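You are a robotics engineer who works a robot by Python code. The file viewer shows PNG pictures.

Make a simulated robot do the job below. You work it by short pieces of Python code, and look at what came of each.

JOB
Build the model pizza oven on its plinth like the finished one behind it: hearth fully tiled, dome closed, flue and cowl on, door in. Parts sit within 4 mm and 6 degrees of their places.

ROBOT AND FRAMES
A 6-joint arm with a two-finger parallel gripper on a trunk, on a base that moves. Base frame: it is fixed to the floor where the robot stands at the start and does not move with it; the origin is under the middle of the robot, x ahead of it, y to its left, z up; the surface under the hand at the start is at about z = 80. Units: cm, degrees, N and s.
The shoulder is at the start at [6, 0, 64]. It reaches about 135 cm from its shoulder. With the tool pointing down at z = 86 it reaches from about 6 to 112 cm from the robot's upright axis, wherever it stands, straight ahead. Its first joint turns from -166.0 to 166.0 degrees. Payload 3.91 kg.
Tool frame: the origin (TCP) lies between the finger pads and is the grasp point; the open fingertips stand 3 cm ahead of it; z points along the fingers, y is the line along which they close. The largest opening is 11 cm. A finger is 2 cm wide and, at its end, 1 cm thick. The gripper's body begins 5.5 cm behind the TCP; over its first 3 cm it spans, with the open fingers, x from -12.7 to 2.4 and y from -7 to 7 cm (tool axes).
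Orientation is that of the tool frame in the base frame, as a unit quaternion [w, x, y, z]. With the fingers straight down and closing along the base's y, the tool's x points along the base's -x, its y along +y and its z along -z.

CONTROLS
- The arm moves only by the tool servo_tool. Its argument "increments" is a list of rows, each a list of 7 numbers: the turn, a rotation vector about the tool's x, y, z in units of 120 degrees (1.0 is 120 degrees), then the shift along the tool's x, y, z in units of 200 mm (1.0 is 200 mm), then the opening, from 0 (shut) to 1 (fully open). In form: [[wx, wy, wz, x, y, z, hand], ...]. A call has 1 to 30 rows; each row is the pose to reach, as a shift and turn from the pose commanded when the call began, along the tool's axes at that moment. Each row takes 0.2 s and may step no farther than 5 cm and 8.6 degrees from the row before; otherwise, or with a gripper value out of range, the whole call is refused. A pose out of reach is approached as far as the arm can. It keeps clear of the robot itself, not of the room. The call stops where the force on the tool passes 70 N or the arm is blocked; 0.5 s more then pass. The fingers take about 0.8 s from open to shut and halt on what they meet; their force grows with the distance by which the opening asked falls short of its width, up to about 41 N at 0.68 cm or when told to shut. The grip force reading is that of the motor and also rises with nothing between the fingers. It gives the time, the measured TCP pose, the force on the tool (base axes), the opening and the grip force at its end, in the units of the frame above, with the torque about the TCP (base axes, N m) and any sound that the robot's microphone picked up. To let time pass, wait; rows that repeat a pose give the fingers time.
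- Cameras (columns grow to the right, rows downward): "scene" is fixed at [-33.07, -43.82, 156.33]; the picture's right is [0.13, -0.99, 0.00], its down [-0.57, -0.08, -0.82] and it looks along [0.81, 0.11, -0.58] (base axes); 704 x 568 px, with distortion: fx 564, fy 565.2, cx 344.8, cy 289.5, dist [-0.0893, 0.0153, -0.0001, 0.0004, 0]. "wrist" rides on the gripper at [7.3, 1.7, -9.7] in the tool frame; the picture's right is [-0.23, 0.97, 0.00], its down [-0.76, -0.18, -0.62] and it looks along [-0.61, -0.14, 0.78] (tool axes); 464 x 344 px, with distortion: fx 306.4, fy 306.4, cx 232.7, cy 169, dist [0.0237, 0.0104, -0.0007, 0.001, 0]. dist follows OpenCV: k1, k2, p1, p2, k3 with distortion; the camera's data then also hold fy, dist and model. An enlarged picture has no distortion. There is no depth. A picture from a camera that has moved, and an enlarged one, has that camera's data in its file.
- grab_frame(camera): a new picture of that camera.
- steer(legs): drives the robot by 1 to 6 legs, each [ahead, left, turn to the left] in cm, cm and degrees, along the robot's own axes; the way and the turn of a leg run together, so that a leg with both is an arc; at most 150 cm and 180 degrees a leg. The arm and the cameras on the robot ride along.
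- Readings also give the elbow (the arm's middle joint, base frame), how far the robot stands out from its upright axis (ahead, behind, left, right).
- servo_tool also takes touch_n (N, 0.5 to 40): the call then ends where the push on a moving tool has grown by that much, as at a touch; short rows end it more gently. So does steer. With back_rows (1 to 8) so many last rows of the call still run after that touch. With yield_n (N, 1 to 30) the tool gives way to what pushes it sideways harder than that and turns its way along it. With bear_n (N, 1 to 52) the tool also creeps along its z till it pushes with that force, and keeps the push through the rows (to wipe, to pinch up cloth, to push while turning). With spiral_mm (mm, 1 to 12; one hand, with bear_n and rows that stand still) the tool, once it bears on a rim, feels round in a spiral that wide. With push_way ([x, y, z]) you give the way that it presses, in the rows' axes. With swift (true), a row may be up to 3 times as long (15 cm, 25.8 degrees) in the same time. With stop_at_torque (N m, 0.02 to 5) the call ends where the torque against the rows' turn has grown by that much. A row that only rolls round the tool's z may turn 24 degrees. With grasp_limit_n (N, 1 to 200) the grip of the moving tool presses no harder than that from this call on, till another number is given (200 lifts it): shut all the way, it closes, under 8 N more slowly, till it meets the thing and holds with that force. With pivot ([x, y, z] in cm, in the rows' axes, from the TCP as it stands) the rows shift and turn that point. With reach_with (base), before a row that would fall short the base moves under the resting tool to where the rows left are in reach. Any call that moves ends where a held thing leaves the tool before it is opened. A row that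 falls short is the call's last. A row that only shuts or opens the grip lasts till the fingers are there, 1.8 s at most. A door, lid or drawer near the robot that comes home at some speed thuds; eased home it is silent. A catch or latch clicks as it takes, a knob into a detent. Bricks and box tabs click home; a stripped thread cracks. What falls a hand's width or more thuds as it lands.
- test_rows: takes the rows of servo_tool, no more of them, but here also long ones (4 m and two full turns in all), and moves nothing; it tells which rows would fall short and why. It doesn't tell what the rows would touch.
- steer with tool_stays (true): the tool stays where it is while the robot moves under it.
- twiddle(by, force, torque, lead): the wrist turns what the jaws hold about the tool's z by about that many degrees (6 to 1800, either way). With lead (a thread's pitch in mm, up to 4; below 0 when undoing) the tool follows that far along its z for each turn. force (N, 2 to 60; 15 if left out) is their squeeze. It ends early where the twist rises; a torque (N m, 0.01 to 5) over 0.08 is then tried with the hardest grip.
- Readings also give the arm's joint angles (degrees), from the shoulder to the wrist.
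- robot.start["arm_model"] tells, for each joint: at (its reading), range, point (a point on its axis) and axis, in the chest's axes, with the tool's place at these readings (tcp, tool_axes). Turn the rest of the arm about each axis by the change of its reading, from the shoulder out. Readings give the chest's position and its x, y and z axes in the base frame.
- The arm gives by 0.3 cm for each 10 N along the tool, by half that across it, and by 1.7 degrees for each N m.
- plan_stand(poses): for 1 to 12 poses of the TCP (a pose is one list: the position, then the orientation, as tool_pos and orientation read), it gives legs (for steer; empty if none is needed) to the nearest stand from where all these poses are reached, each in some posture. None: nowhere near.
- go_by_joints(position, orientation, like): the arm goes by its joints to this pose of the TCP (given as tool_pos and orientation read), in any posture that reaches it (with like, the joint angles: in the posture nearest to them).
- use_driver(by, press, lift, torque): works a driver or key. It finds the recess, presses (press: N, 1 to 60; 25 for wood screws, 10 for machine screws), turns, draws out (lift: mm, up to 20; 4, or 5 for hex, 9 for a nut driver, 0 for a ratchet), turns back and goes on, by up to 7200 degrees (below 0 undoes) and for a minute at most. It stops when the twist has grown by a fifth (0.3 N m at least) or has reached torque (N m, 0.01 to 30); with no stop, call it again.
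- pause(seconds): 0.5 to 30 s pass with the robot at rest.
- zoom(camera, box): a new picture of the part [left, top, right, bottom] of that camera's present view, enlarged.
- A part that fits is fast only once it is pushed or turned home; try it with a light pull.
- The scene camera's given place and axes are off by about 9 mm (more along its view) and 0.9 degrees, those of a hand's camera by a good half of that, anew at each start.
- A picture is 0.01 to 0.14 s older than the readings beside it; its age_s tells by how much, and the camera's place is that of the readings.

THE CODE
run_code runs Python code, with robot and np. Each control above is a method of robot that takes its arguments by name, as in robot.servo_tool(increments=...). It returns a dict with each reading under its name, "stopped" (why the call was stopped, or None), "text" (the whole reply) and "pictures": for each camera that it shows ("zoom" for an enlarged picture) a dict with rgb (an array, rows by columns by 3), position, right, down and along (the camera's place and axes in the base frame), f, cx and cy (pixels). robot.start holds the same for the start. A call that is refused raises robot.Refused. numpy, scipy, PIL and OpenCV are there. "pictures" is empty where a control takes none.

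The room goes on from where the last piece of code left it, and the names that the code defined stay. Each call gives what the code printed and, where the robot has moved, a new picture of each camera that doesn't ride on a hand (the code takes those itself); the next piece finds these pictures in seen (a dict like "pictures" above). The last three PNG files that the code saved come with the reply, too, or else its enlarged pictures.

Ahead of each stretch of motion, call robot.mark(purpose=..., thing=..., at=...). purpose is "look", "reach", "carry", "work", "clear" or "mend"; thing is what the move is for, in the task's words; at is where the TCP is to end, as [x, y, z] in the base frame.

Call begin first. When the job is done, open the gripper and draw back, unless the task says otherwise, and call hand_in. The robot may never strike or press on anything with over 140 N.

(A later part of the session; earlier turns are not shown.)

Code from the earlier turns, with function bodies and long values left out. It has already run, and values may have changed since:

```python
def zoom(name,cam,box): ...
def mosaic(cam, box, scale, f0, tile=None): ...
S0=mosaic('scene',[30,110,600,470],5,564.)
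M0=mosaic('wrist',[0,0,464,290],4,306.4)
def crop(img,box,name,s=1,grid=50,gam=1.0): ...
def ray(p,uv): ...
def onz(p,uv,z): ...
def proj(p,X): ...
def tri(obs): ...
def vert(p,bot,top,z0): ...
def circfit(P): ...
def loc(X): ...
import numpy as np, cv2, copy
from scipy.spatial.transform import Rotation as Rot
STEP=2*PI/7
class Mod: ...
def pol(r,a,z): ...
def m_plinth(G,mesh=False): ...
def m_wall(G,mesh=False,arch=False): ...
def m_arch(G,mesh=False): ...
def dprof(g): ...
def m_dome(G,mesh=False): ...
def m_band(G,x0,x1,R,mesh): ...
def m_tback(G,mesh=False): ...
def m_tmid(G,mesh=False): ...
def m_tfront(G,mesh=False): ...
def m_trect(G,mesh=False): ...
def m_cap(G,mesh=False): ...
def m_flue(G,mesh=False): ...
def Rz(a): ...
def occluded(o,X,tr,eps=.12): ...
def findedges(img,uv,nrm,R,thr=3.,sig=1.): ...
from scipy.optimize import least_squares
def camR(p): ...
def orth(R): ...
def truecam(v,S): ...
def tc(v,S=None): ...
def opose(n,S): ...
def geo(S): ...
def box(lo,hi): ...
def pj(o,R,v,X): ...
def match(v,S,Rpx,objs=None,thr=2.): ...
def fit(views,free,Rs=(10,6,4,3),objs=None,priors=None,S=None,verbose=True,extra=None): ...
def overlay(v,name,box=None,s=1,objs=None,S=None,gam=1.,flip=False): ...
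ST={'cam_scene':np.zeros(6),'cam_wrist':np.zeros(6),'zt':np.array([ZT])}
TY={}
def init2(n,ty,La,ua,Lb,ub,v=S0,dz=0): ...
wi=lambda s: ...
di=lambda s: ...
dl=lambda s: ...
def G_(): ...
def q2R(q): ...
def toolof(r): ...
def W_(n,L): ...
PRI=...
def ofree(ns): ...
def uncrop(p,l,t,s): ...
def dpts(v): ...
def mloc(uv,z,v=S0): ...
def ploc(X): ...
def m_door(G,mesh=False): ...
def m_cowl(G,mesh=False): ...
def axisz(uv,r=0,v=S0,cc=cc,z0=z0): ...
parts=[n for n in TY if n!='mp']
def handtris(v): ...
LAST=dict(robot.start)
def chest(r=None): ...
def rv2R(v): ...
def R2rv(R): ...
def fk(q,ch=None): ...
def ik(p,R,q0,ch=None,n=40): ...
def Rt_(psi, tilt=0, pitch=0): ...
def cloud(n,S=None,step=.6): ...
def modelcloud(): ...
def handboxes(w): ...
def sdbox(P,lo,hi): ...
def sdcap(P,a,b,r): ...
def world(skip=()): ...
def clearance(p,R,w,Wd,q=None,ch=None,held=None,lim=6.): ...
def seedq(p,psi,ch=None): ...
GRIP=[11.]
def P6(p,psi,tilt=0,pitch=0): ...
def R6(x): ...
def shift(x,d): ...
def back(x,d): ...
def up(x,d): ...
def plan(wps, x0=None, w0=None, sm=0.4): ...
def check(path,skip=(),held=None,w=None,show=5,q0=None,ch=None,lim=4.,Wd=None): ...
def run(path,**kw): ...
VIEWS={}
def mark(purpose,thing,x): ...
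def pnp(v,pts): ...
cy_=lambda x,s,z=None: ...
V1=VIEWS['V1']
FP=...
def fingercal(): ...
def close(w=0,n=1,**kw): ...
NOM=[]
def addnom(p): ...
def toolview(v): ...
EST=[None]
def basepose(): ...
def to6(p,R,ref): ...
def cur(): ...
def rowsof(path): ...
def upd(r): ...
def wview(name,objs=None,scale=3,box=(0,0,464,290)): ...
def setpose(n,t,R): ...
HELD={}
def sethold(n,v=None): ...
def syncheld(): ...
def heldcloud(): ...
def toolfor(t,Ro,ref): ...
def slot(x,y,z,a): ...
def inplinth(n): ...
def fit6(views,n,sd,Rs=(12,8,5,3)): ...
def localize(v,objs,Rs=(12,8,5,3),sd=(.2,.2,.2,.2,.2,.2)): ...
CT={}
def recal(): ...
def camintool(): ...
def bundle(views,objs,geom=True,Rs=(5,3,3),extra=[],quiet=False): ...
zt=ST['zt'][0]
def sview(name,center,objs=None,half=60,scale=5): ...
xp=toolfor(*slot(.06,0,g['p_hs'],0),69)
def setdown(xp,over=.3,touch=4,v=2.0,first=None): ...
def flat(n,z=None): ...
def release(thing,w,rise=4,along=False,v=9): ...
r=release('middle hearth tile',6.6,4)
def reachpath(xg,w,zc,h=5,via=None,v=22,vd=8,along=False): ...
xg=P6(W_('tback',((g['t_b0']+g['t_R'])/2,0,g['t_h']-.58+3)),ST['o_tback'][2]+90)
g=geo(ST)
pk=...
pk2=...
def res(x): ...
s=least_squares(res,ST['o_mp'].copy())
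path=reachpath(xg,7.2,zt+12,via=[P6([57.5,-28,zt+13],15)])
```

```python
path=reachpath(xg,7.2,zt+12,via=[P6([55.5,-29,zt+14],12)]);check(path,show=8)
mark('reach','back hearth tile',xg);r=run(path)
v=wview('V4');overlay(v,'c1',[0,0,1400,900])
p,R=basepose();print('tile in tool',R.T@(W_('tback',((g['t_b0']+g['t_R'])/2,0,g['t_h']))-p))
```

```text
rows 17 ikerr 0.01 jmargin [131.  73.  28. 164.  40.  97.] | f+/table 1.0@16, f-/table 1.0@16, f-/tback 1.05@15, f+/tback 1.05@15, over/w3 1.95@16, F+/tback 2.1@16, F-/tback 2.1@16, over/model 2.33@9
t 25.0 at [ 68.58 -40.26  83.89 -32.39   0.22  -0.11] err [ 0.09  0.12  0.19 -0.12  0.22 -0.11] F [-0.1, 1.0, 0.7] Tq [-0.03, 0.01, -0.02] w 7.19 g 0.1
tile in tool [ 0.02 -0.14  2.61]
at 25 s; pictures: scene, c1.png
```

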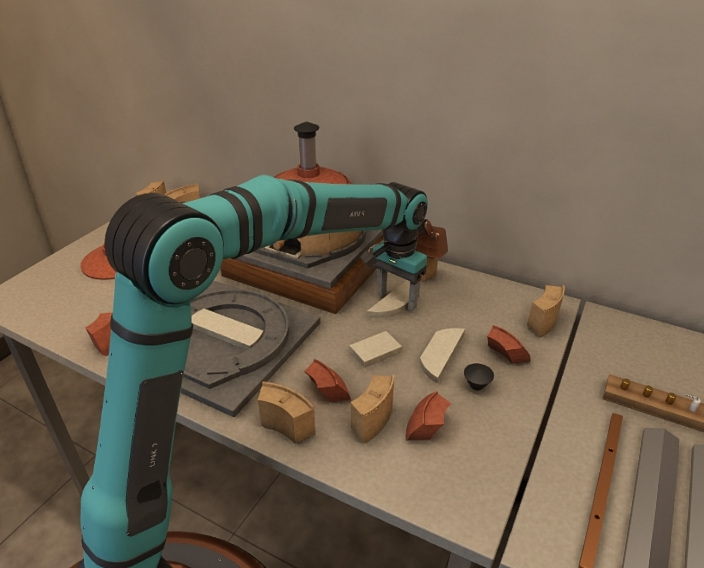

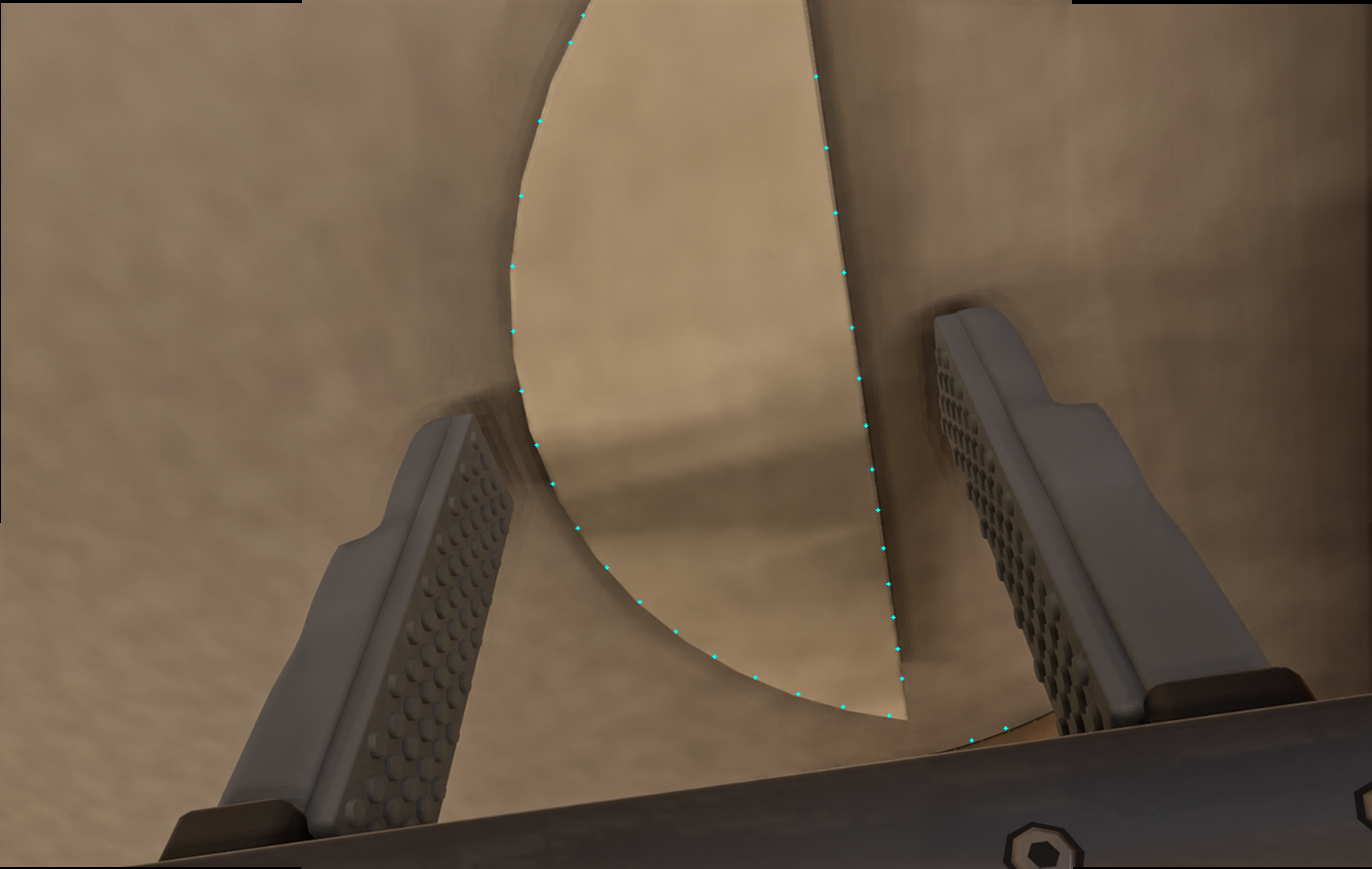

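```python
def grasp(xg,wnear,**kw):
    x0=cur();w0=GRIP[0];path=np.array([np.r_[xg,(w0+wnear)/2],np.r_[xg,wnear],np.r_[xg,0],np.r_[xg,0],np.r_[xg,0]])
    return run(path,**kw)
def archive(n):
    # keep the earlier pictures tied to the part's first place
    TY[n+'0']=TY[n];ST['o_'+n+'0']=ST['o_'+n].copy()
    for v in [S0]+list(VIEWS.values()): v['objs']=[m+'0' if m==n else m for m in v['objs']]
def measurehold(n,name,sd=(.15,.15,1,.05,.5,.5),scene=False,Rs=(14,8,5,3),show=True):
    v=wview(name);vs=[v]
    if scene: vs.append(sview('s',opose(n,ST)[0]))
    fit6(vs,n,sd,Rs);sethold(n);print('held',HELD['t'],to6(np.zeros(3),HELD['R'],0)[3:])
    if show: overlay(v,'c1',[0,0,1400,900],.8)
    return v
VIEWS['V3']['objs']=[n for n in parts if n!='tmid'];VIEWS['V3']['mask']=[(340,0,930,800)]
archive('tback')
r=grasp(xg,6.0)
v=measurehold('tback','V5')
xp=toolfor(*slot(.06,0,g['p_hs'],0),69);print(xp)
def carrypath(xp,zc,h=5,lift=3,via=None,v=20,end=None):
    x0=cur();xa=up(xp,h);a=x0+.12*(xa-x0);b=x0+.88*(xa-x0);a[2]=max(zc,x0[2]+lift);b[2]=max(zc,xa[2])
    wp=[(up(x0,lift),0,10),(a,0,17)]+[(x,0,v) for x in (via or [])]+[(b,0,v),(xa,0,14)]
    if end is not None: wp.append((up(xp,end),0,8))
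    return plan(wp)
path=carrypath(xp,zt+12.5,h=5.5,via=[P6([55,-29,zt+15],12)],end=2.6);check(path,skip=['tback'],held=heldcloud(),w=5.1,show=8)
```

```text
t 26.6 at [ 68.44 -40.1   83.7  -32.33  -0.08   0.16] err [-0.04  0.28 -0.01 -0.07 -0.08  0.16] F [0.2, -0.5, -0.2] Tq [0.05, 0.04, -0.03] w 5.02 g 40.4
n 26 med|r| 0.26 inl 0.96
tback moved [-0.02  0.26  0.02 -0.03 -0.3   0.23] sd [0.02 0.02 0.16 0.04 0.35 0.35]
held [-0.03  5.81  4.03] [89.91 -0.14  0.15]
[56.8  -7.93 85.78 69.09  0.15 -0.14]
rows 19 ikerr 0.0 jmargin [131.  77.  31. 164.  39.  94.] | held/tmid 1.04@18, held/plinth 1.35@18, f-/table 1.46@0, f+/table 1.47@0, f+/tmid 2.06@18, over/w3 2.39@0, f-/plinth 2.45@18, held/model 2.53@7
at 27 s; pictures: scene, c1.png
```

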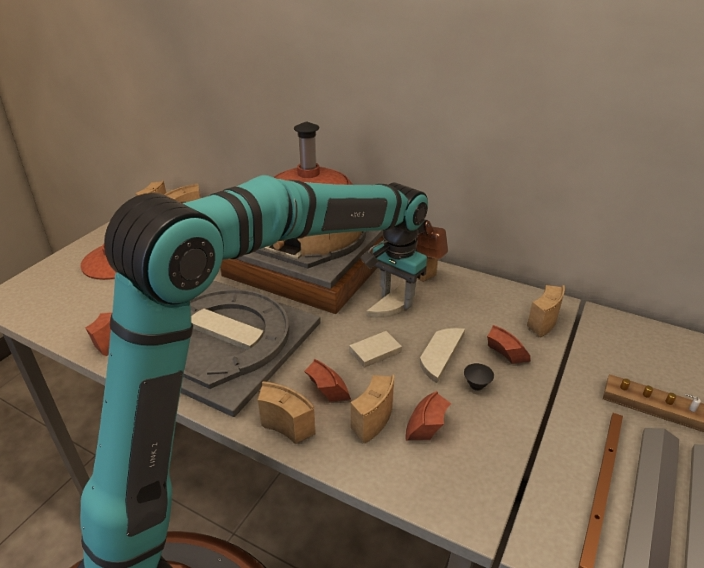

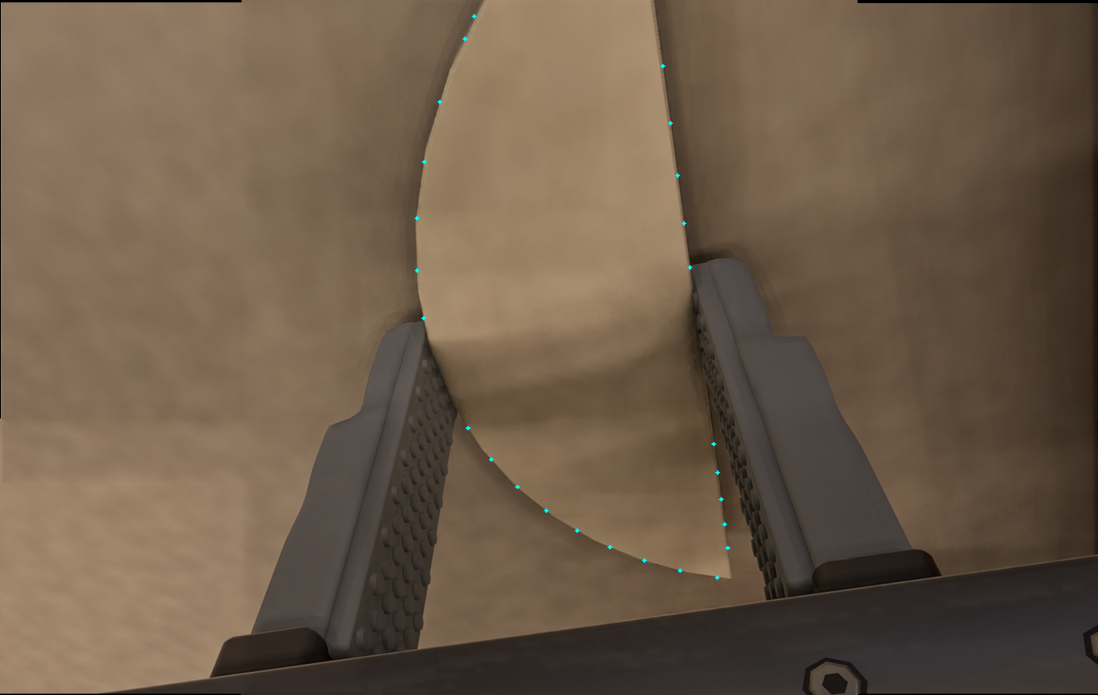

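```python
keep=ST['o_tback'].copy();s=sview('s',opose('tback',ST)[0]);ST['o_tback']=ST['o_tback'][:4].copy();ST['o_tback'][3]=0
fit([s],ofree(['tback']),Rs=(6,3),objs=['tback']);print(ST['o_tback'],keep,ST['o_tback0']);ST['o_tback']=keep
print(LAST['tool_pos'],cur(),LAST['joint angles'],LAST['chest position'],LAST['robot x, y, heading'])
for a,b in NOM: print(a.round(3),np.degrees(R2rv(b@NOM[0][1].T)).round(2))
```

```text
n 35 med|r| 0.16 inl 0.86
[  71.62  -35.36 -122.15    0.  ] [  71.57  -35.2  -122.25   -0.03   -0.3     0.23] [  71.59  -35.46 -122.26    0.  ]
[68.4, -40.31, 83.72] [ 68.44 -40.1   83.7  -32.33  -0.08   0.16] [32.9, 16.2, 0.0, 94.4, 0.1, 69.1, -0.7] [6.24, -0.17, 63.91] [0.2, -0.01, 0.2]
[ 7.16  1.69 -9.75] [0. 0. 0.]
[ 7.17  1.71 -9.81] [-0.12  0.17 -0.05]
[ 7.25  1.78 -9.66] [-0.14 -0.02 -0.  ]
[ 7.29  1.43 -9.8 ] [-0.18  0.08  0.1 ]
[ 7.33  1.54 -9.8 ] [-0.07 -0.07 -0.05]
[ 7.3   1.57 -9.83] [-0.23  0.09 -0.07]
[ 7.39  1.71 -9.8 ] [-0.32 -0.04 -0.04]
[ 7.08  1.6  -9.86] [-0.22  0.04  0.13]
[ 7.24  1.81 -9.74] [-0.3   0.24  0.08]
at 27 s; pictures: 146_zoom.png
```

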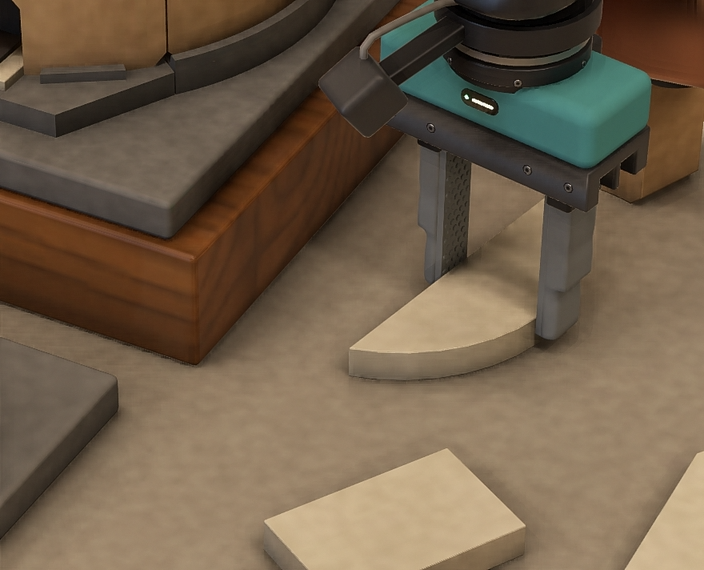

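```python
def upd(r,cmd=None):
    LAST.update({k:v for k,v in r.items() if k!='pictures'})
    p=dict(robot.grab_frame(camera='wrist')['pictures']['wrist']);p['cam']='wrist';addnom(p);L=[toolview(p),toolof(LAST)[:2]]
    if cmd is not None and not r['stopped'] and np.linalg.norm(cmd[:3]-(L[0][0]+L[1][0])/2)<.45: L.append((np.array(cmd[:3]),R6(cmd)))
    EST[0]=(np.mean([a for a,_ in L],0),orth(np.mean([b for _,b in L],0)));return r
def run(path,**kw):
    path=np.array(path);n=len(path);k=int(np.ceil(n/30))
    for part in np.array_split(path,k):
        r=upd(robot.servo_tool(increments=[[float(a) for a in row] for row in rowsof(part)],**kw),part[-1]);GRIP[0]=float(part[-1][6])
        if r['stopped']: print('STOPPED',r['stopped'][:90]);break
    x=cur();known=('clock','tool_pos','orientation','force','torque','width','gripper_force','joint','elbow','robot x','stands out','chest','stopped in')
    snd=[l for l in r['text'].split('\n') if not l.startswith(known)]
    print('t',r['clock'],'at',x,'err',(x-path[-1][:6]).round(2),'F',r['force'],'Tq',r['torque'],'w',r['width'],'g',r['gripper_force'],*snd)
    return r
def wview(name,objs=None,scale=3,box=(0,0,464,290)):
    v=mosaic('wrist',box,scale,306.4);v['name']=name;k='v_'+name;ST[k]=np.zeros(6);o,R=truecam(v,ST);p,Rt=basepose()
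    ST[k]=np.r_[np.degrees(R2rv(Rt@CT['R']@R.T)),p+Rt@CT['t']-o];v['tool']=(p,Rt,LAST['width']);v['objs']=list(objs or parts);VIEWS[name]=v;return v
def localize(v,objs,Rs=(10,6,4,3),sd=(.12,.12,.12,.1,.1,.1)):
    k='v_'+v['name'];e0=ST[k].copy();fit([v],[(k,None)],Rs=Rs,objs=objs,priors={k:(e0,np.array(sd))});print('view shift',(ST[k]-e0).round(2),'sd',fit.sd.round(2))
    EST[0]=toolview(v);v['tool']=(*EST[0],v['tool'][2])
def look(name,objs,sd=(.06,.06,.4,.06,.4,.4),show=True):
    n=HELD.get('n');syncheld();v=wview(name);localize(v,objs);syncheld()
    fit6([v],n,sd,(8,5,3));sethold(n);print('in plinth',inplinth(n),'held',HELD['t'],to6(np.zeros(3),HELD['R'],0)[3:])
    if show: overlay(v,'c1',[0,0,1400,900],.8)
    return v
VP=(np.zeros(6),np.array([.08,.08,.08,.07,.07,.07]))
EST[0]=(np.array([68.47,-40.26,83.71]),EST[0][1])
path=carrypath(xp,zt+12.5,h=5.5,via=[P6([55,-29,zt+15],12)],end=2.6)
mark('carry','back hearth tile',xp);r=run(path)
v=look('V6',['plinth'])
fit([v],ofree(['tmid']),Rs=(8,4),objs=['tmid']);print(inplinth('tmid'),fit.sd)
```

```text
t 30.8 at [56.72 -7.95 88.4  69.15  0.13 -0.28] err [-0.08 -0.02  0.02  0.06 -0.02 -0.14] F [0.4, -0.4, -2.6] Tq [-0.01, -0.04, -0.02] w 5.02 g 41.4
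n 84 med|r| 0.2 inl 0.9
view shift [ 0.01 -0.07  0.01  0.05 -0.02 -0.03] sd [0.09 0.08 0.06 0.03 0.03 0.03]
n 26 med|r| 0.18 inl 1.0
tback moved [-0.   -0.01  0.04 -0.   -0.04 -0.01] sd [0.01 0.02 0.13 0.04 0.3  0.32]
in plinth [ 0.06 -0.05  4.62  0.1   0.14 -0.06] held [-0.03  5.81  4.03] [89.88 -0.18  0.14]
n 13 med|r| 0.03 inl 1.0
[ 0.12  0.08  2.03 -0.11  0.    0.  ] [0.03 0.06 0.18]
at 31 s; pictures: scene, c1.png
```

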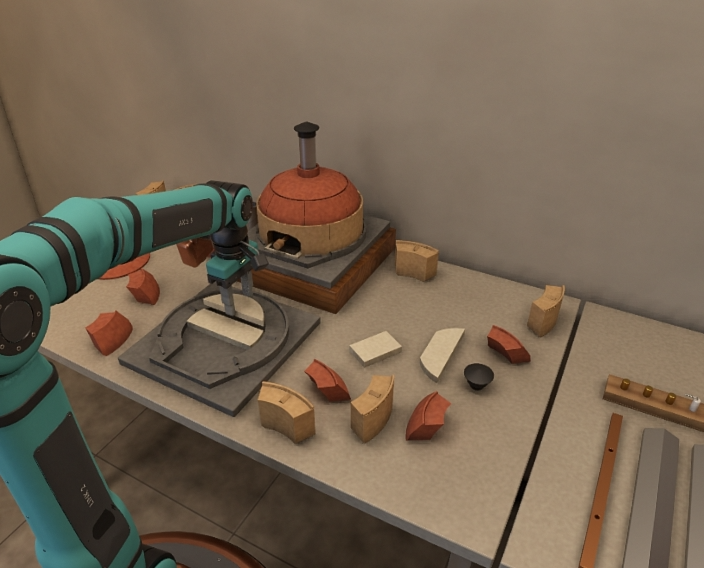

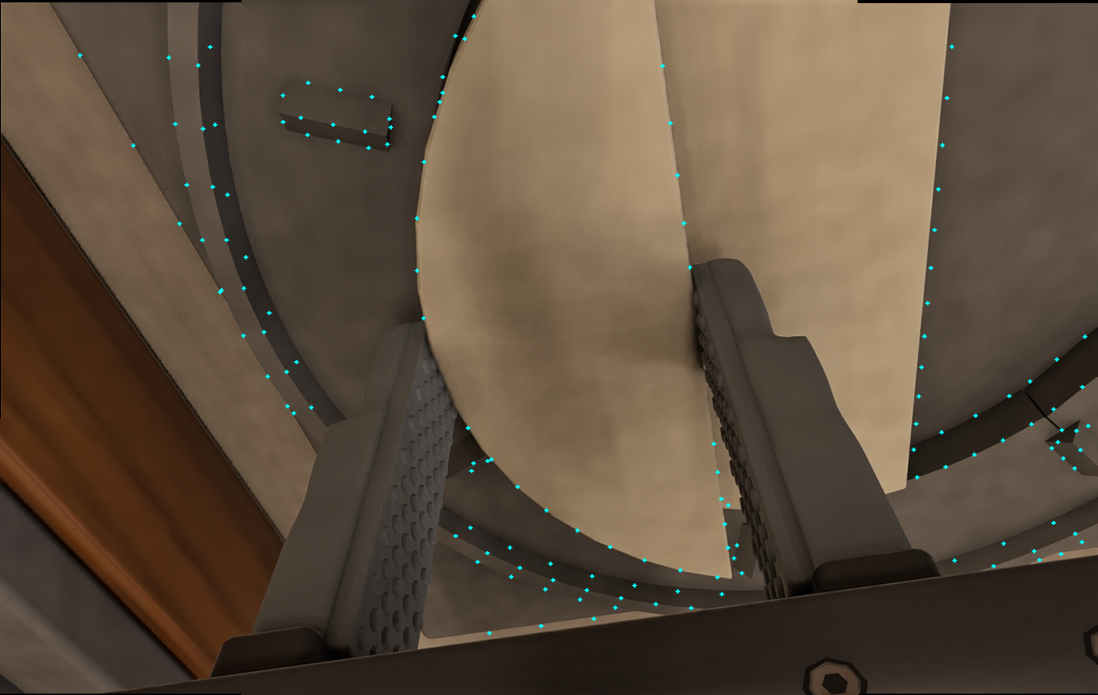

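```python
s=sview('s',opose('plinth',ST)[0]);fit([v,s],ofree(['tmid']),Rs=(5,3),objs=['tmid']);m=inplinth('tmid');print(m,fit.sd)
off=((m[0]+g['t_m1']-g['t_b0'])+(g['p_Ri']-g['t_R']))/2;print(off)
xp=toolfor(*slot(off,0,g['p_hs']+.66,0),69)
r=setdown(xp,over=0,first=1.3)
v=look('V7',['plinth','tmid'])
```

```text
n 85 med|r| 0.32 inl 0.96
[ 0.11  0.08  2.03 -0.1   0.    0.  ] [0.01 0.02 0.15]
0.10145091756784841
STOPPED stopped in row 6: the force on the tool changed by as much as was asked; the commanded pos
t 32.6 at [56.79 -8.   86.99 69.2   0.32  0.05] err [-0.04 -0.05  0.55  0.15  0.18  0.23] F [-0.1, 0.5, -2.0] Tq [-0.03, 0.03, -0.01] w 5.02 g 41.3
in plinth [ 0.09 -0.09  3.22  0.15 -0.23 -0.18]
n 84 med|r| 0.18 inl 0.95
view shift [-0.05 -0.03 -0.02  0.07  0.    0.  ] sd [0.07 0.08 0.06 0.02 0.02 0.02]
n 26 med|r| 0.16 inl 1.0
tback moved [-0.   -0.01 -0.01 -0.   -0.09 -0.04] sd [0.01 0.02 0.13 0.04 0.3  0.32]
in plinth [ 0.17 -0.08  3.21  0.12 -0.35 -0.27] held [-0.02  5.81  4.03] [89.89 -0.26  0.1 ]
at 33 s; pictures: scene, c1.png
```

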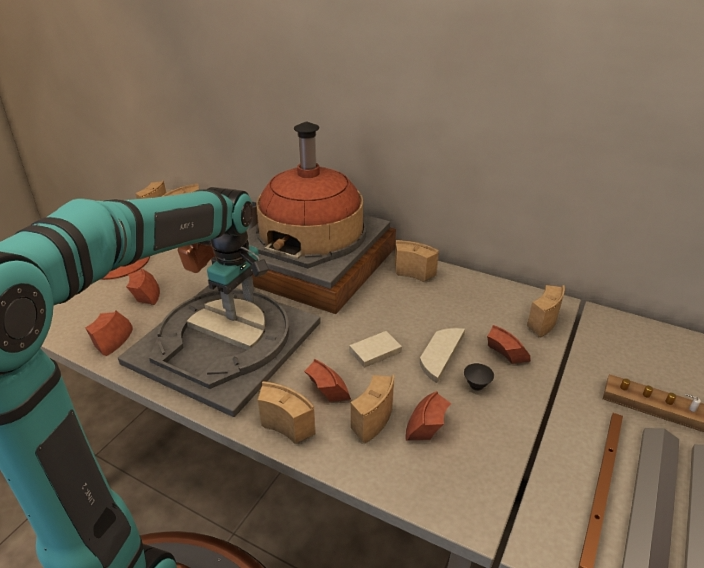

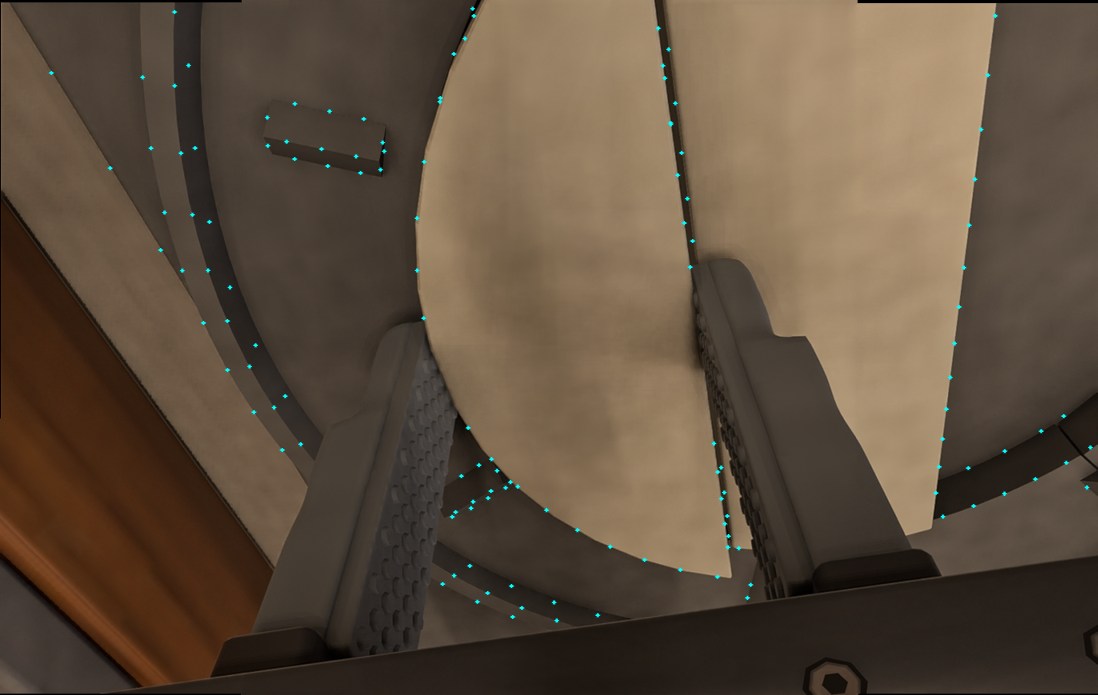

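```python
xp=toolfor(*slot(.04,0.01,g['p_hs']+.66,0),69)
path=np.array([np.r_[up(xp,z),0] for z in(.6,.58,.4,.2,0)])
r=run(path,touch_n=4)
v=look('V8',['plinth','tmid'],show=False)
```

```text
STOPPED stopped in row 5: the force on the tool changed by as much as was asked; the commanded pos
t 34.4 at [56.69 -7.85 86.65 69.25  0.11 -0.34] err [-0.1   0.07  0.21  0.18  0.01 -0.07] F [-0.2, -0.1, -1.6] Tq [0.0, -0.01, 0.0] w 5.02 g 41.1
n 82 med|r| 0.19 inl 0.96
view shift [ 0.   -0.04 -0.08  0.1  -0.04  0.01] sd [0.07 0.08 0.06 0.02 0.02 0.02]
n 26 med|r| 0.1 inl 1.0
tback moved [ 0.   -0.   -0.02 -0.   -0.04 -0.02] sd [0.01 0.02 0.13 0.04 0.3  0.31]
in plinth [ 0.05  0.03  2.9   0.09  0.05 -0.07] held [-0.02  5.81  4.03] [89.91 -0.31  0.08]
at 34 s; pictures: scene, 189_zoom.png, 190_zoom.png, 191_zoom.png
```

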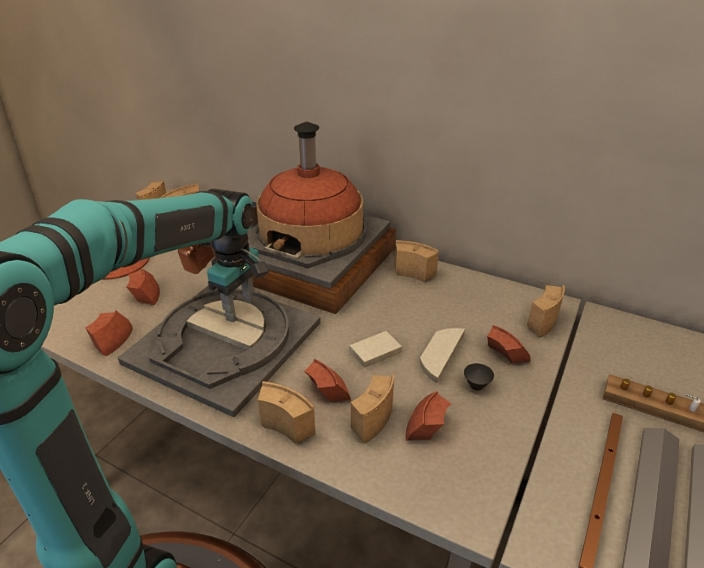

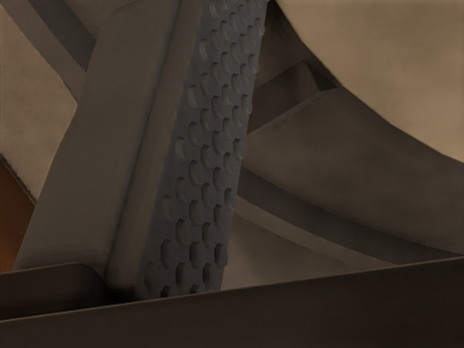

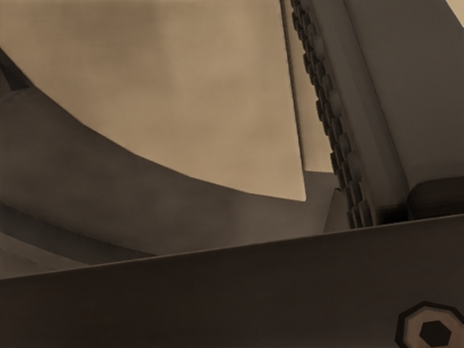

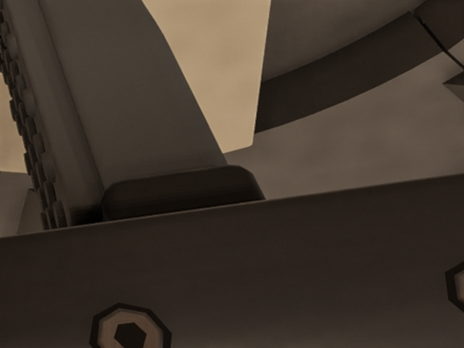

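```python
s=sview('s',W_('plinth',(4,0,4)),half=50,scale=6)
p,R=basepose();w=LAST['width']/2
img=s['rgb'].copy()
for L in [(x,y,3) for x in(-1,1) for y in(w,w+1,-w,-w-1)]:
    u=proj(tc(s),p+R@np.array(L))[0];cv2.circle(img,(int(round(u[0])),int(round(u[1]))),1,(255,0,0),-1)
s2=dict(s);s2['rgb']=img;overlay(s2,'c1',[100,80,650,520],2.4,objs=['tback','tmid'])
print(ploc(p+R@[0,w,3]))
```

```text
[3.35 0.   3.94]
at 34 s; pictures: c1.png
```

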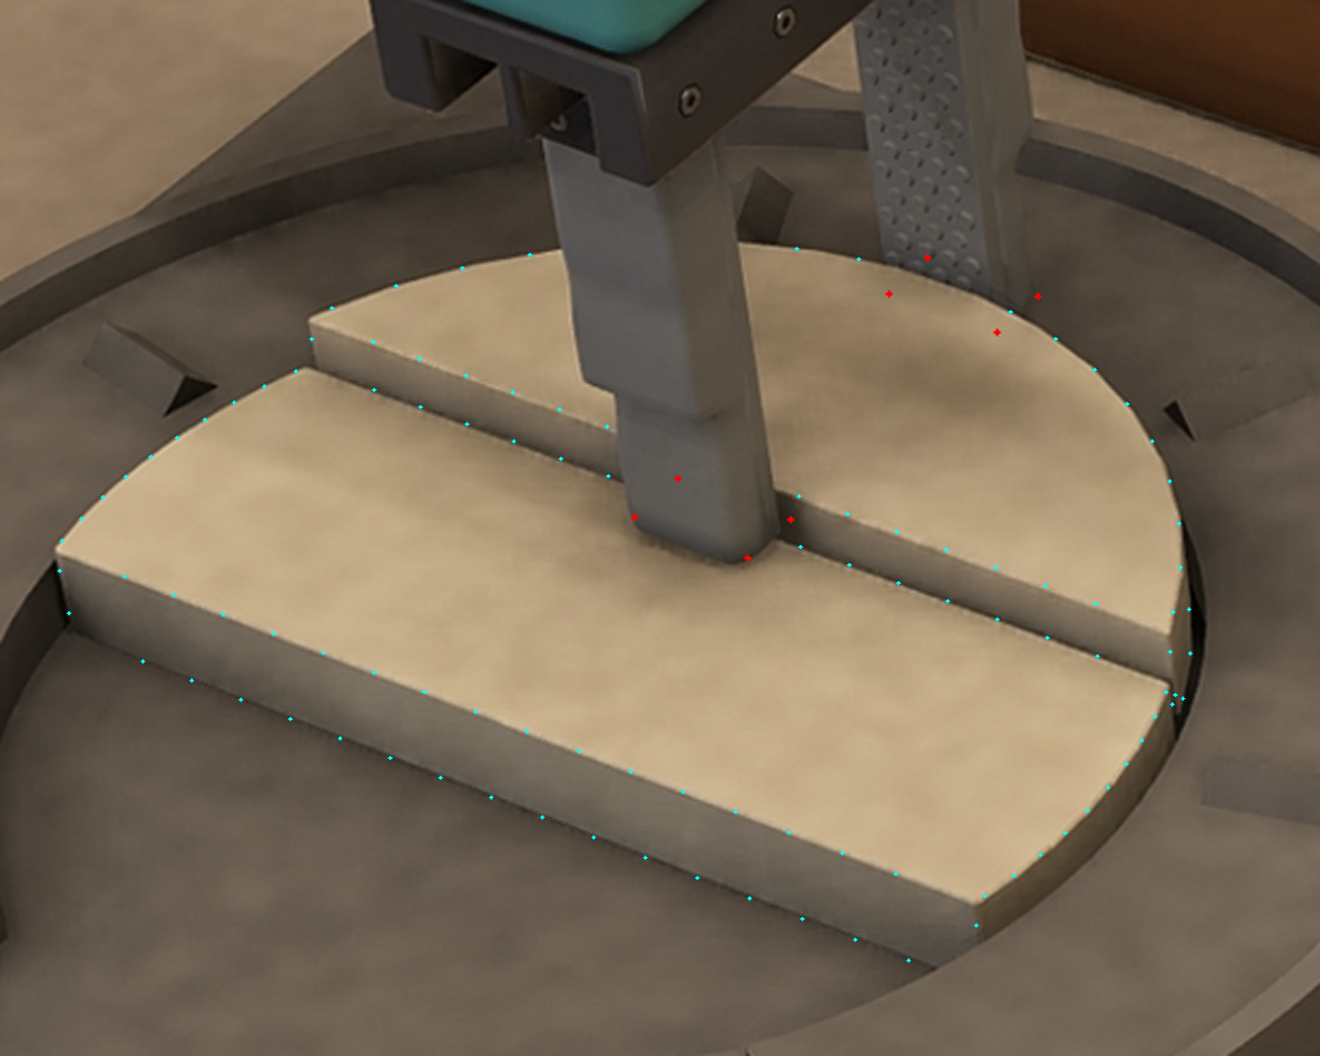

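```python
def release(thing,w,rise=4,along=False,v=9,dz=0):
    x0=up(cur(),dz);x1=back(x0,rise) if along else up(x0,rise);mark('clear',thing,x1);w0=LAST['width']
    a=np.array([np.r_[x0,w0+.15],np.r_[x0,(w0+w)/2+.1],np.r_[x0,w]]);b=plan([(x1,w,v)],x0=x0,w0=w,sm=.2)
    return run(np.vstack([a,b]))
r=release('back hearth tile',6.4,4,dz=.06)
flat('tback',g['p_hs']);HELD.clear()
v=wview('V9');localize(v,['plinth']);s=sview('s',opose('plinth',ST)[0])
fit([v,s],ofree(['tmid','tback']),Rs=(5,3),objs=['tmid','tback']);print(inplinth('tmid'),inplinth('tback'));overlay(v,'c1',[0,0,1400,900],.8)
def recal(gap=None):
    tn=np.mean([a for a,_ in NOM]+[[7.3,1.7,-9.7]]*3,0);Rn=orth(np.mean([b for _,b in NOM],0));Rc=Rn@Rot.from_rotvec(np.radians(ST['cam_wrist'][:3])).as_matrix()
    def res(x): return np.concatenate([pj(x[:3],Rc,v,np.array([[sx*x[3],s*(v['tool'][2]/2+x[4]),3.]]))[0][0]-uv for v,s,sx,uv in FP]+[[(x[2]+9.66)*300]])
    s=least_squares(res,[7.8,1.5,-9.4,1,0]);CT.update(t=s.x[:3],R=Rc);PRI['cam_wrist']=(np.r_[0,0,0,Rn.T@(s.x[:3]-tn)],np.array([.3,.3,.3,.08,.08,.08]));print('cam in tool',s.x.round(3),s.fun.round(1),PRI['cam_wrist'][0])
recal()
for k in('V6','V7','V8'): VIEWS[k]['objs']=[n for n in parts if n not in('tback','tmid')];VIEWS[k]['mask']=[(500,0,1200,760)]
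VIEWS['V4']['objs']=['tback0']
statics=[n+'0' if n+'0' in TY else n for n in parts]
BV=[S0]+[VIEWS[k] for k in('M0','V1','V2','V3','V4','V6','V9')]
rel={n:inplinth(n) for n in('tmid','tback')};relmp=inplinth('mp')
VIEWS['V9']['objs']=[n for n in parts if n not in('tback','tmid')];VIEWS['V9']['mask']=[(500,0,1200,760)]
bundle(BV,statics,Rs=(4,3));recal()
def putrel(n,a): t,R=slot(*a[:4]);setpose(n,t,R);flat(n)
for n in rel: putrel(n,rel[n])
putrel('mp',relmp)
g=geo(ST);zt=ST['zt'][0];print(ST['o_plinth'],G_())
EST[0]=toolview(VIEWS['V9']);print(cur(),LAST['tool_pos'])
```

```text
t 37.7 at [56.75 -7.87 90.66 69.18  0.04 -0.34] err [-0.06  0.02 -0.05  0.01 -0.1   0.01] F [0.6, -0.1, -0.7] Tq [0.03, 0.01, -0.01] w 6.43 g 0.0
n 135 med|r| 0.12 inl 0.92
view shift [ 0.01 -0.03 -0.04  0.08 -0.03 -0.02] sd [0.09 0.08 0.05 0.03 0.03 0.03]
n 175 med|r| 0.3 inl 0.91
[0.09 0.08 2.03 0.03 0.   0.  ] [0.06 0.03 2.03 0.19 0.   0.  ]
cam in tool [ 8.05  1.59 -9.66  1.01  0.13] [ 1.8  0.5  1.6  2.2 -0.3 -0.9 -1.9 -4.2 -1.7  1.  -1.2  3.2  1.5 -0.7  0.1] [ 0.    0.    0.   -0.23 -0.66 -0.41]
n 3503 med|r| 0.14 inl 0.93
cam_scene [-0.27 -0.4   0.15 -0.93 -0.22 -0.33] sd [0.04 0.09 0.06 0.19 0.1  0.15]
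cam_wrist [ 0.18 -0.11  0.04 -0.22 -0.61 -0.37] sd [0.08 0.09 0.09 0.04 0.06 0.07]
zt [80.04] sd [0.1]
M0 [ 0.04  0.05 -0.03 -0.06 -0.02 -0.01]
V1 [-0.02 -0.    0.02  0.03 -0.01  0.04]
V2 [-0.01  0.01  0.01 -0.   -0.02  0.02]
V3 [ 0.    0.   -0.03 -0.03  0.   -0.02]
V4 [-0.    0.01 -0.01  0.02 -0.03 -0.02]
V6 [-0.01 -0.    0.02 -0.01  0.04 -0.05]
V9 [ 0.   -0.03  0.    0.06  0.01  0.03]
cam in tool [ 8.08  1.58 -9.66  1.01  0.14] [ 1.7 -0.6  1.3  1.3  0.   0.1 -2.  -3.  -1.8  0.4 -1.4  2.8  1.8 -0.2  0.2] [ 0.    0.    0.   -0.24 -0.68 -0.42]
[ 51.27  -5.84 -20.73   0.  ] {'p_hs': 2.022, 'p_hr': 3.218, 'p_hm': 3.819, 'p_Ri': 8.612, 'p_Rr': 12.82, 'p_Ro': 13.324, 'p_r1': 9.419, 'p_r2': 11.422, 'p_rw': 0.502, 'p_rh': 0.507, 'p_cw': 4.557, 'p_xcb': -7.389, 'p_xc': -13.203, 'p_xo': -13.829, 'p_cy': 7.515, 'p_xf': -16.106, 'p_xb': 14.434, 'p_w': 14.452, 'w_ri': 8.634, 'w_ro': 12.492, 'w_rl': 12.137, 'w_h': 7.0, 'w_hl': 7.509, 'w_gap': 0.004, 'w_ch': 0.631, 'w_r1': 9.394, 'w_r2': 11.385, 'w_rw': 0.513, 'w_rh': 0.538, 'd_bi': 7.913, 'd_bo': 11.758, 'd_mo': 11.232, 'd_zm': 2.176, 'd_to': 9.249, 'd_hl': 4.916, 'd_li': 8.998, 'd_h': 4.517, 'd_ti': 5.695, 'd_mi': 7.13, 'd_gap': 0.0, 'd_ch': 0.607, 't_h': 1.571, 't_R': 8.371, 't_b0': 3.26, 't_m0': -1.983, 't_m1': 3.127, 't_f0': -7.136, 't_f1': -2.06, 't_ra': 2.848, 't_rb': 4.442, 'c_R': 8.701, 'c_e': 0.505, 'c_ro': 2.497, 'c_ri': 2.031, 'c_h0': 2.81, 'c_h': 4.614, 'f_ro': 1.8, 'f_ri': 1.55, 'f_h': 9.061, 'o_pw': 4.333, 'o_h1': 2.765, 'o_y2': 3.488, 'o_h2': 3.791, 'o_y3': 1.921, 'o_h3': 4.509, 'o_fw': 3.508, 'o_fl': 2.93, 'o_ft': 0.203, 'o_kz': 2.403, 'o_k0': 2.941, 'o_k1': 4.8, 'o_pt': 0.2, 'o_kr': 0.9, 'k_R': 2.803, 'k_h1': 3.129, 'k_e': 0.2, 'k_hs': 1.521, 'k_rs': 2.0, 'k_rp': 1.368, 'k_h': 4.6}
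[56.88 -7.76 90.62 69.16 -0.04 -0.34] [56.7, -7.83, 90.66]
at 38 s; pictures: scene, c1.png
```

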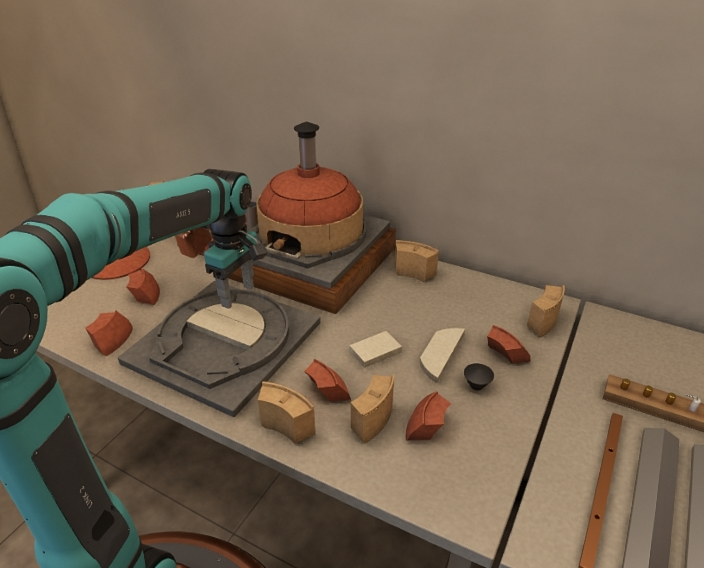

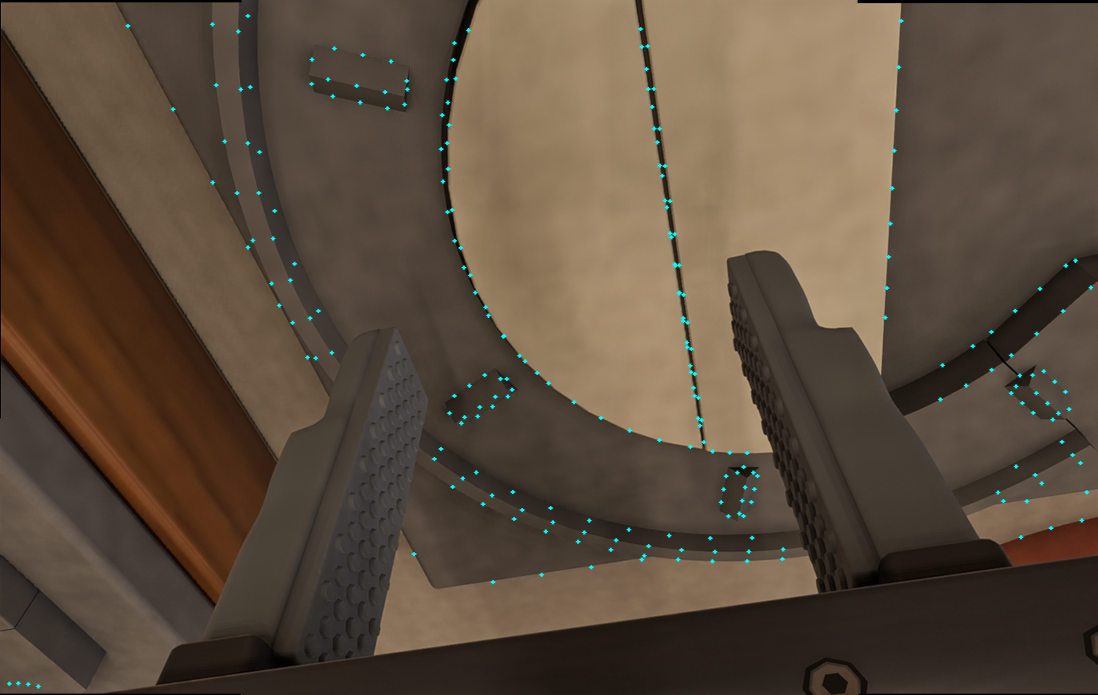

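```python
xg=P6(W_('tfront',((g['t_f0']+g['t_f1'])/2,0,g['t_h']-.62+3)),ST['o_tfront'][2]+90);print(xg)
path=reachpath(xg,7.2,zt+12);check(path,show=8)
```

```text
[ 53.1  -49.92  83.99 -20.29   0.     0.  ]
rows 16 ikerr 0.01 jmargin [117.  78.  33. 164.  41.  95.] | f+/table 0.95@15, f-/table 0.95@15, f+/tfront 1.06@14, f-/tfront 1.06@15, F+/tfront 2.07@15, F-/tfront 2.18@15, over/model 2.91@4, f+/trect 3.15@14
at 38 s; pictures: none, as the robot has not moved
```

```python
def arrive(n,name,show=True,objs=None):
    v=wview(name);localize(v,objs or [n]);
    if show: overlay(v,'c2',[0,0,1400,900],.6)
    return v
mark('reach','front hearth tile',xg);r=run(path)
v=arrive('tfront','V10');print(cur()-xg)
archive('tfront')
if np.abs(cur()-xg)[:3].max()<.4:
    r=grasp(xg,6.0);v=measurehold('tfront','V11')
    xp=toolfor(*slot(0,0,g['p_hs'],0),69);print(xp)
    path=carrypath(xp,zt+11,h=5.5,end=2.4);check(path,skip=['tfront'],held=heldcloud(),w=5.1,show=8)
```

```text
t 41.3 at [ 53.01 -50.16  83.93 -20.18   0.01  -0.08] err [-0.08 -0.24 -0.06  0.12  0.01 -0.08] F [0.6, 0.1, -0.4] Tq [0.0, -0.01, 0.0] w 7.14 g 0.2
n 27 med|r| 1.3 inl 0.67
view shift [-0.03  0.01  0.03 -0.01 -0.06  0.01] sd [0.12 0.11 0.11 0.07 0.05 0.06]
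[-0.09 -0.3  -0.05  0.14  0.04 -0.08]
t 43.4 at [ 53.07 -49.93  83.98 -20.48   0.    -0.08] err [-0.03 -0.01 -0.01 -0.19  0.   -0.08] F [-0.8, -0.1, 0.5] Tq [-0.02, -0.01, -0.02] w 5.06 g 40.9 mean force: [0.27, -0.01, 0.03]
n 37 med|r| 0.4 inl 0.97
tfront moved [-0.14  0.06  0.06  0.04 -0.14  0.05] sd [0.02 0.01 0.13 0.03 0.22 0.39]
held [ 0.12 -4.58  3.9 ] [89.75 -0.23  0.05]
[47.03 -4.1  85.96 69.02  0.05 -0.23]
rows 19 ikerr 0.0 jmargin [117.  67.  22. 164.  41.  98.] | held/tmid 0.84@18, held/plinth 1.22@18, f+/table 1.41@0, f-/table 1.41@0, f-/tmid 1.72@18, held/d1 2.49@9, f+/plinth 3.36@18, f-/plinth 3.37@18
at 43 s; pictures: scene, c2.png, c1.png
```

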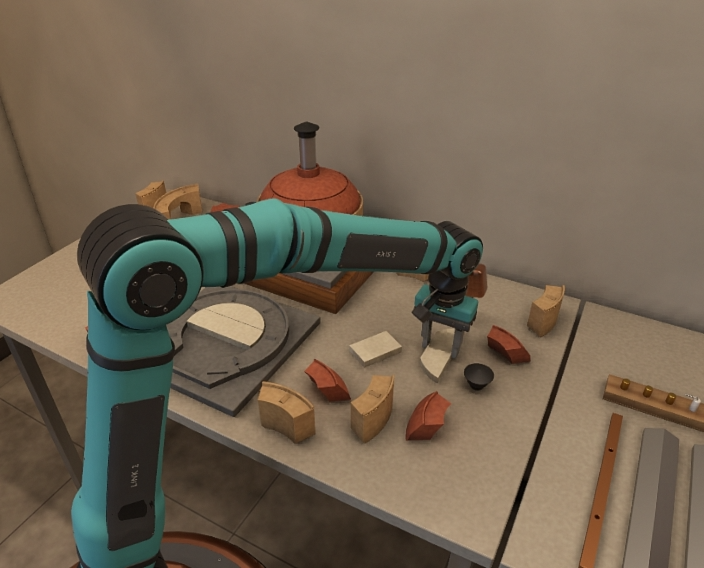

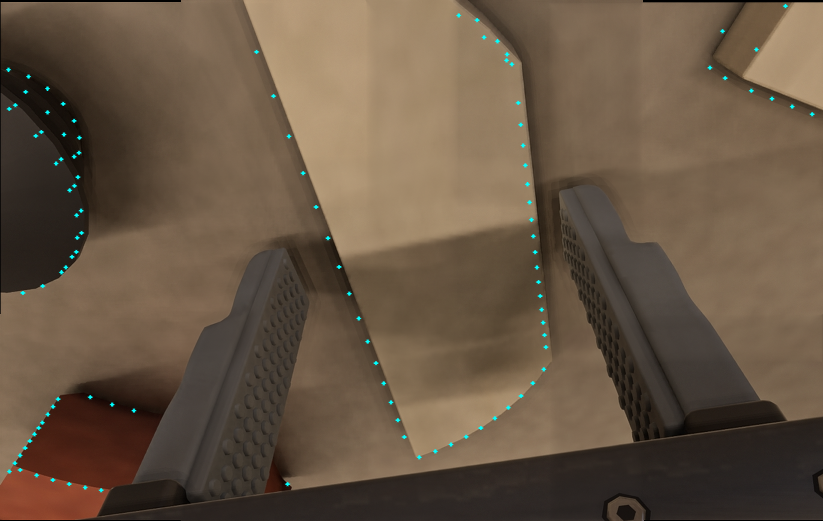

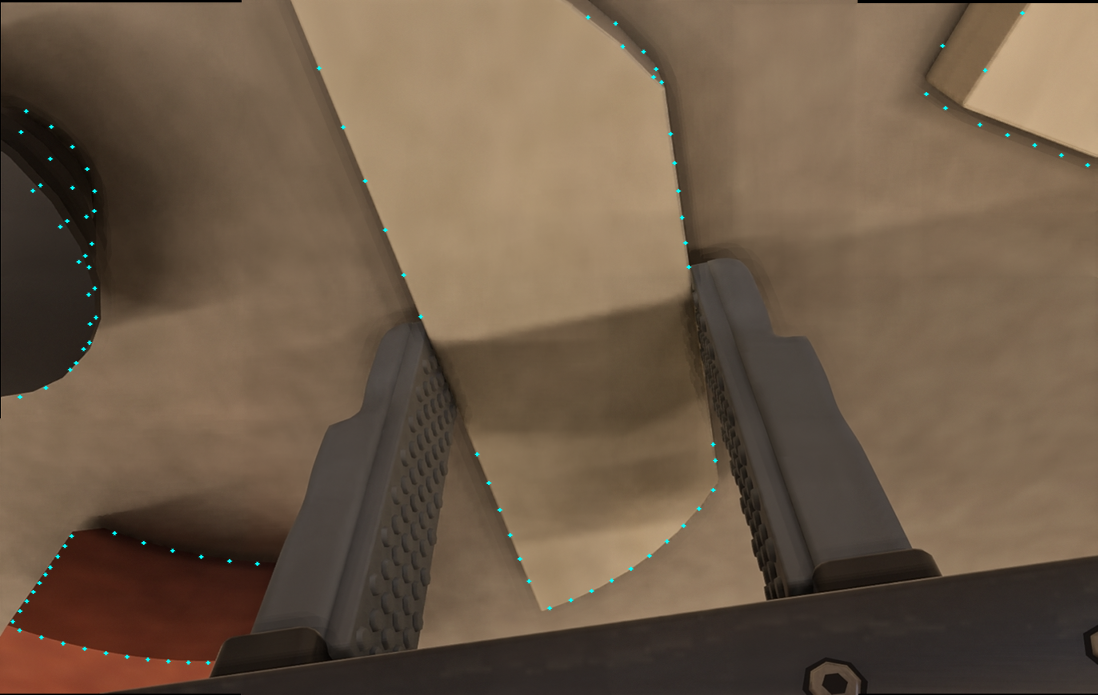

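```python
mark('carry','front hearth tile',xp);r=run(path)
v=look('V12',['plinth','tmid','tback'])
```

```text
t 48.1 at [47.07 -3.93 88.44 68.98 -0.08 -0.17] err [ 0.05  0.17  0.09 -0.05 -0.13  0.06] F [0.5, 0.7, -2.5] Tq [0.03, 0.0, 0.01] w 5.06 g 40.7
n 116 med|r| 0.31 inl 0.98
view shift [ 0.03  0.05 -0.02  0.05  0.11  0.18] sd [0.08 0.06 0.06 0.02 0.04 0.02]
n 37 med|r| 0.22 inl 1.0
tfront moved [-0.01  0.    0.    0.    0.06 -0.05] sd [0.01 0.02 0.12 0.03 0.21 0.33]
in plinth [-0.04  0.29  4.67 -0.06  0.02  0.13] held [ 0.12 -4.57  3.9 ] [89.74 -0.17 -0.  ]
at 48 s; pictures: scene, c1.png
```

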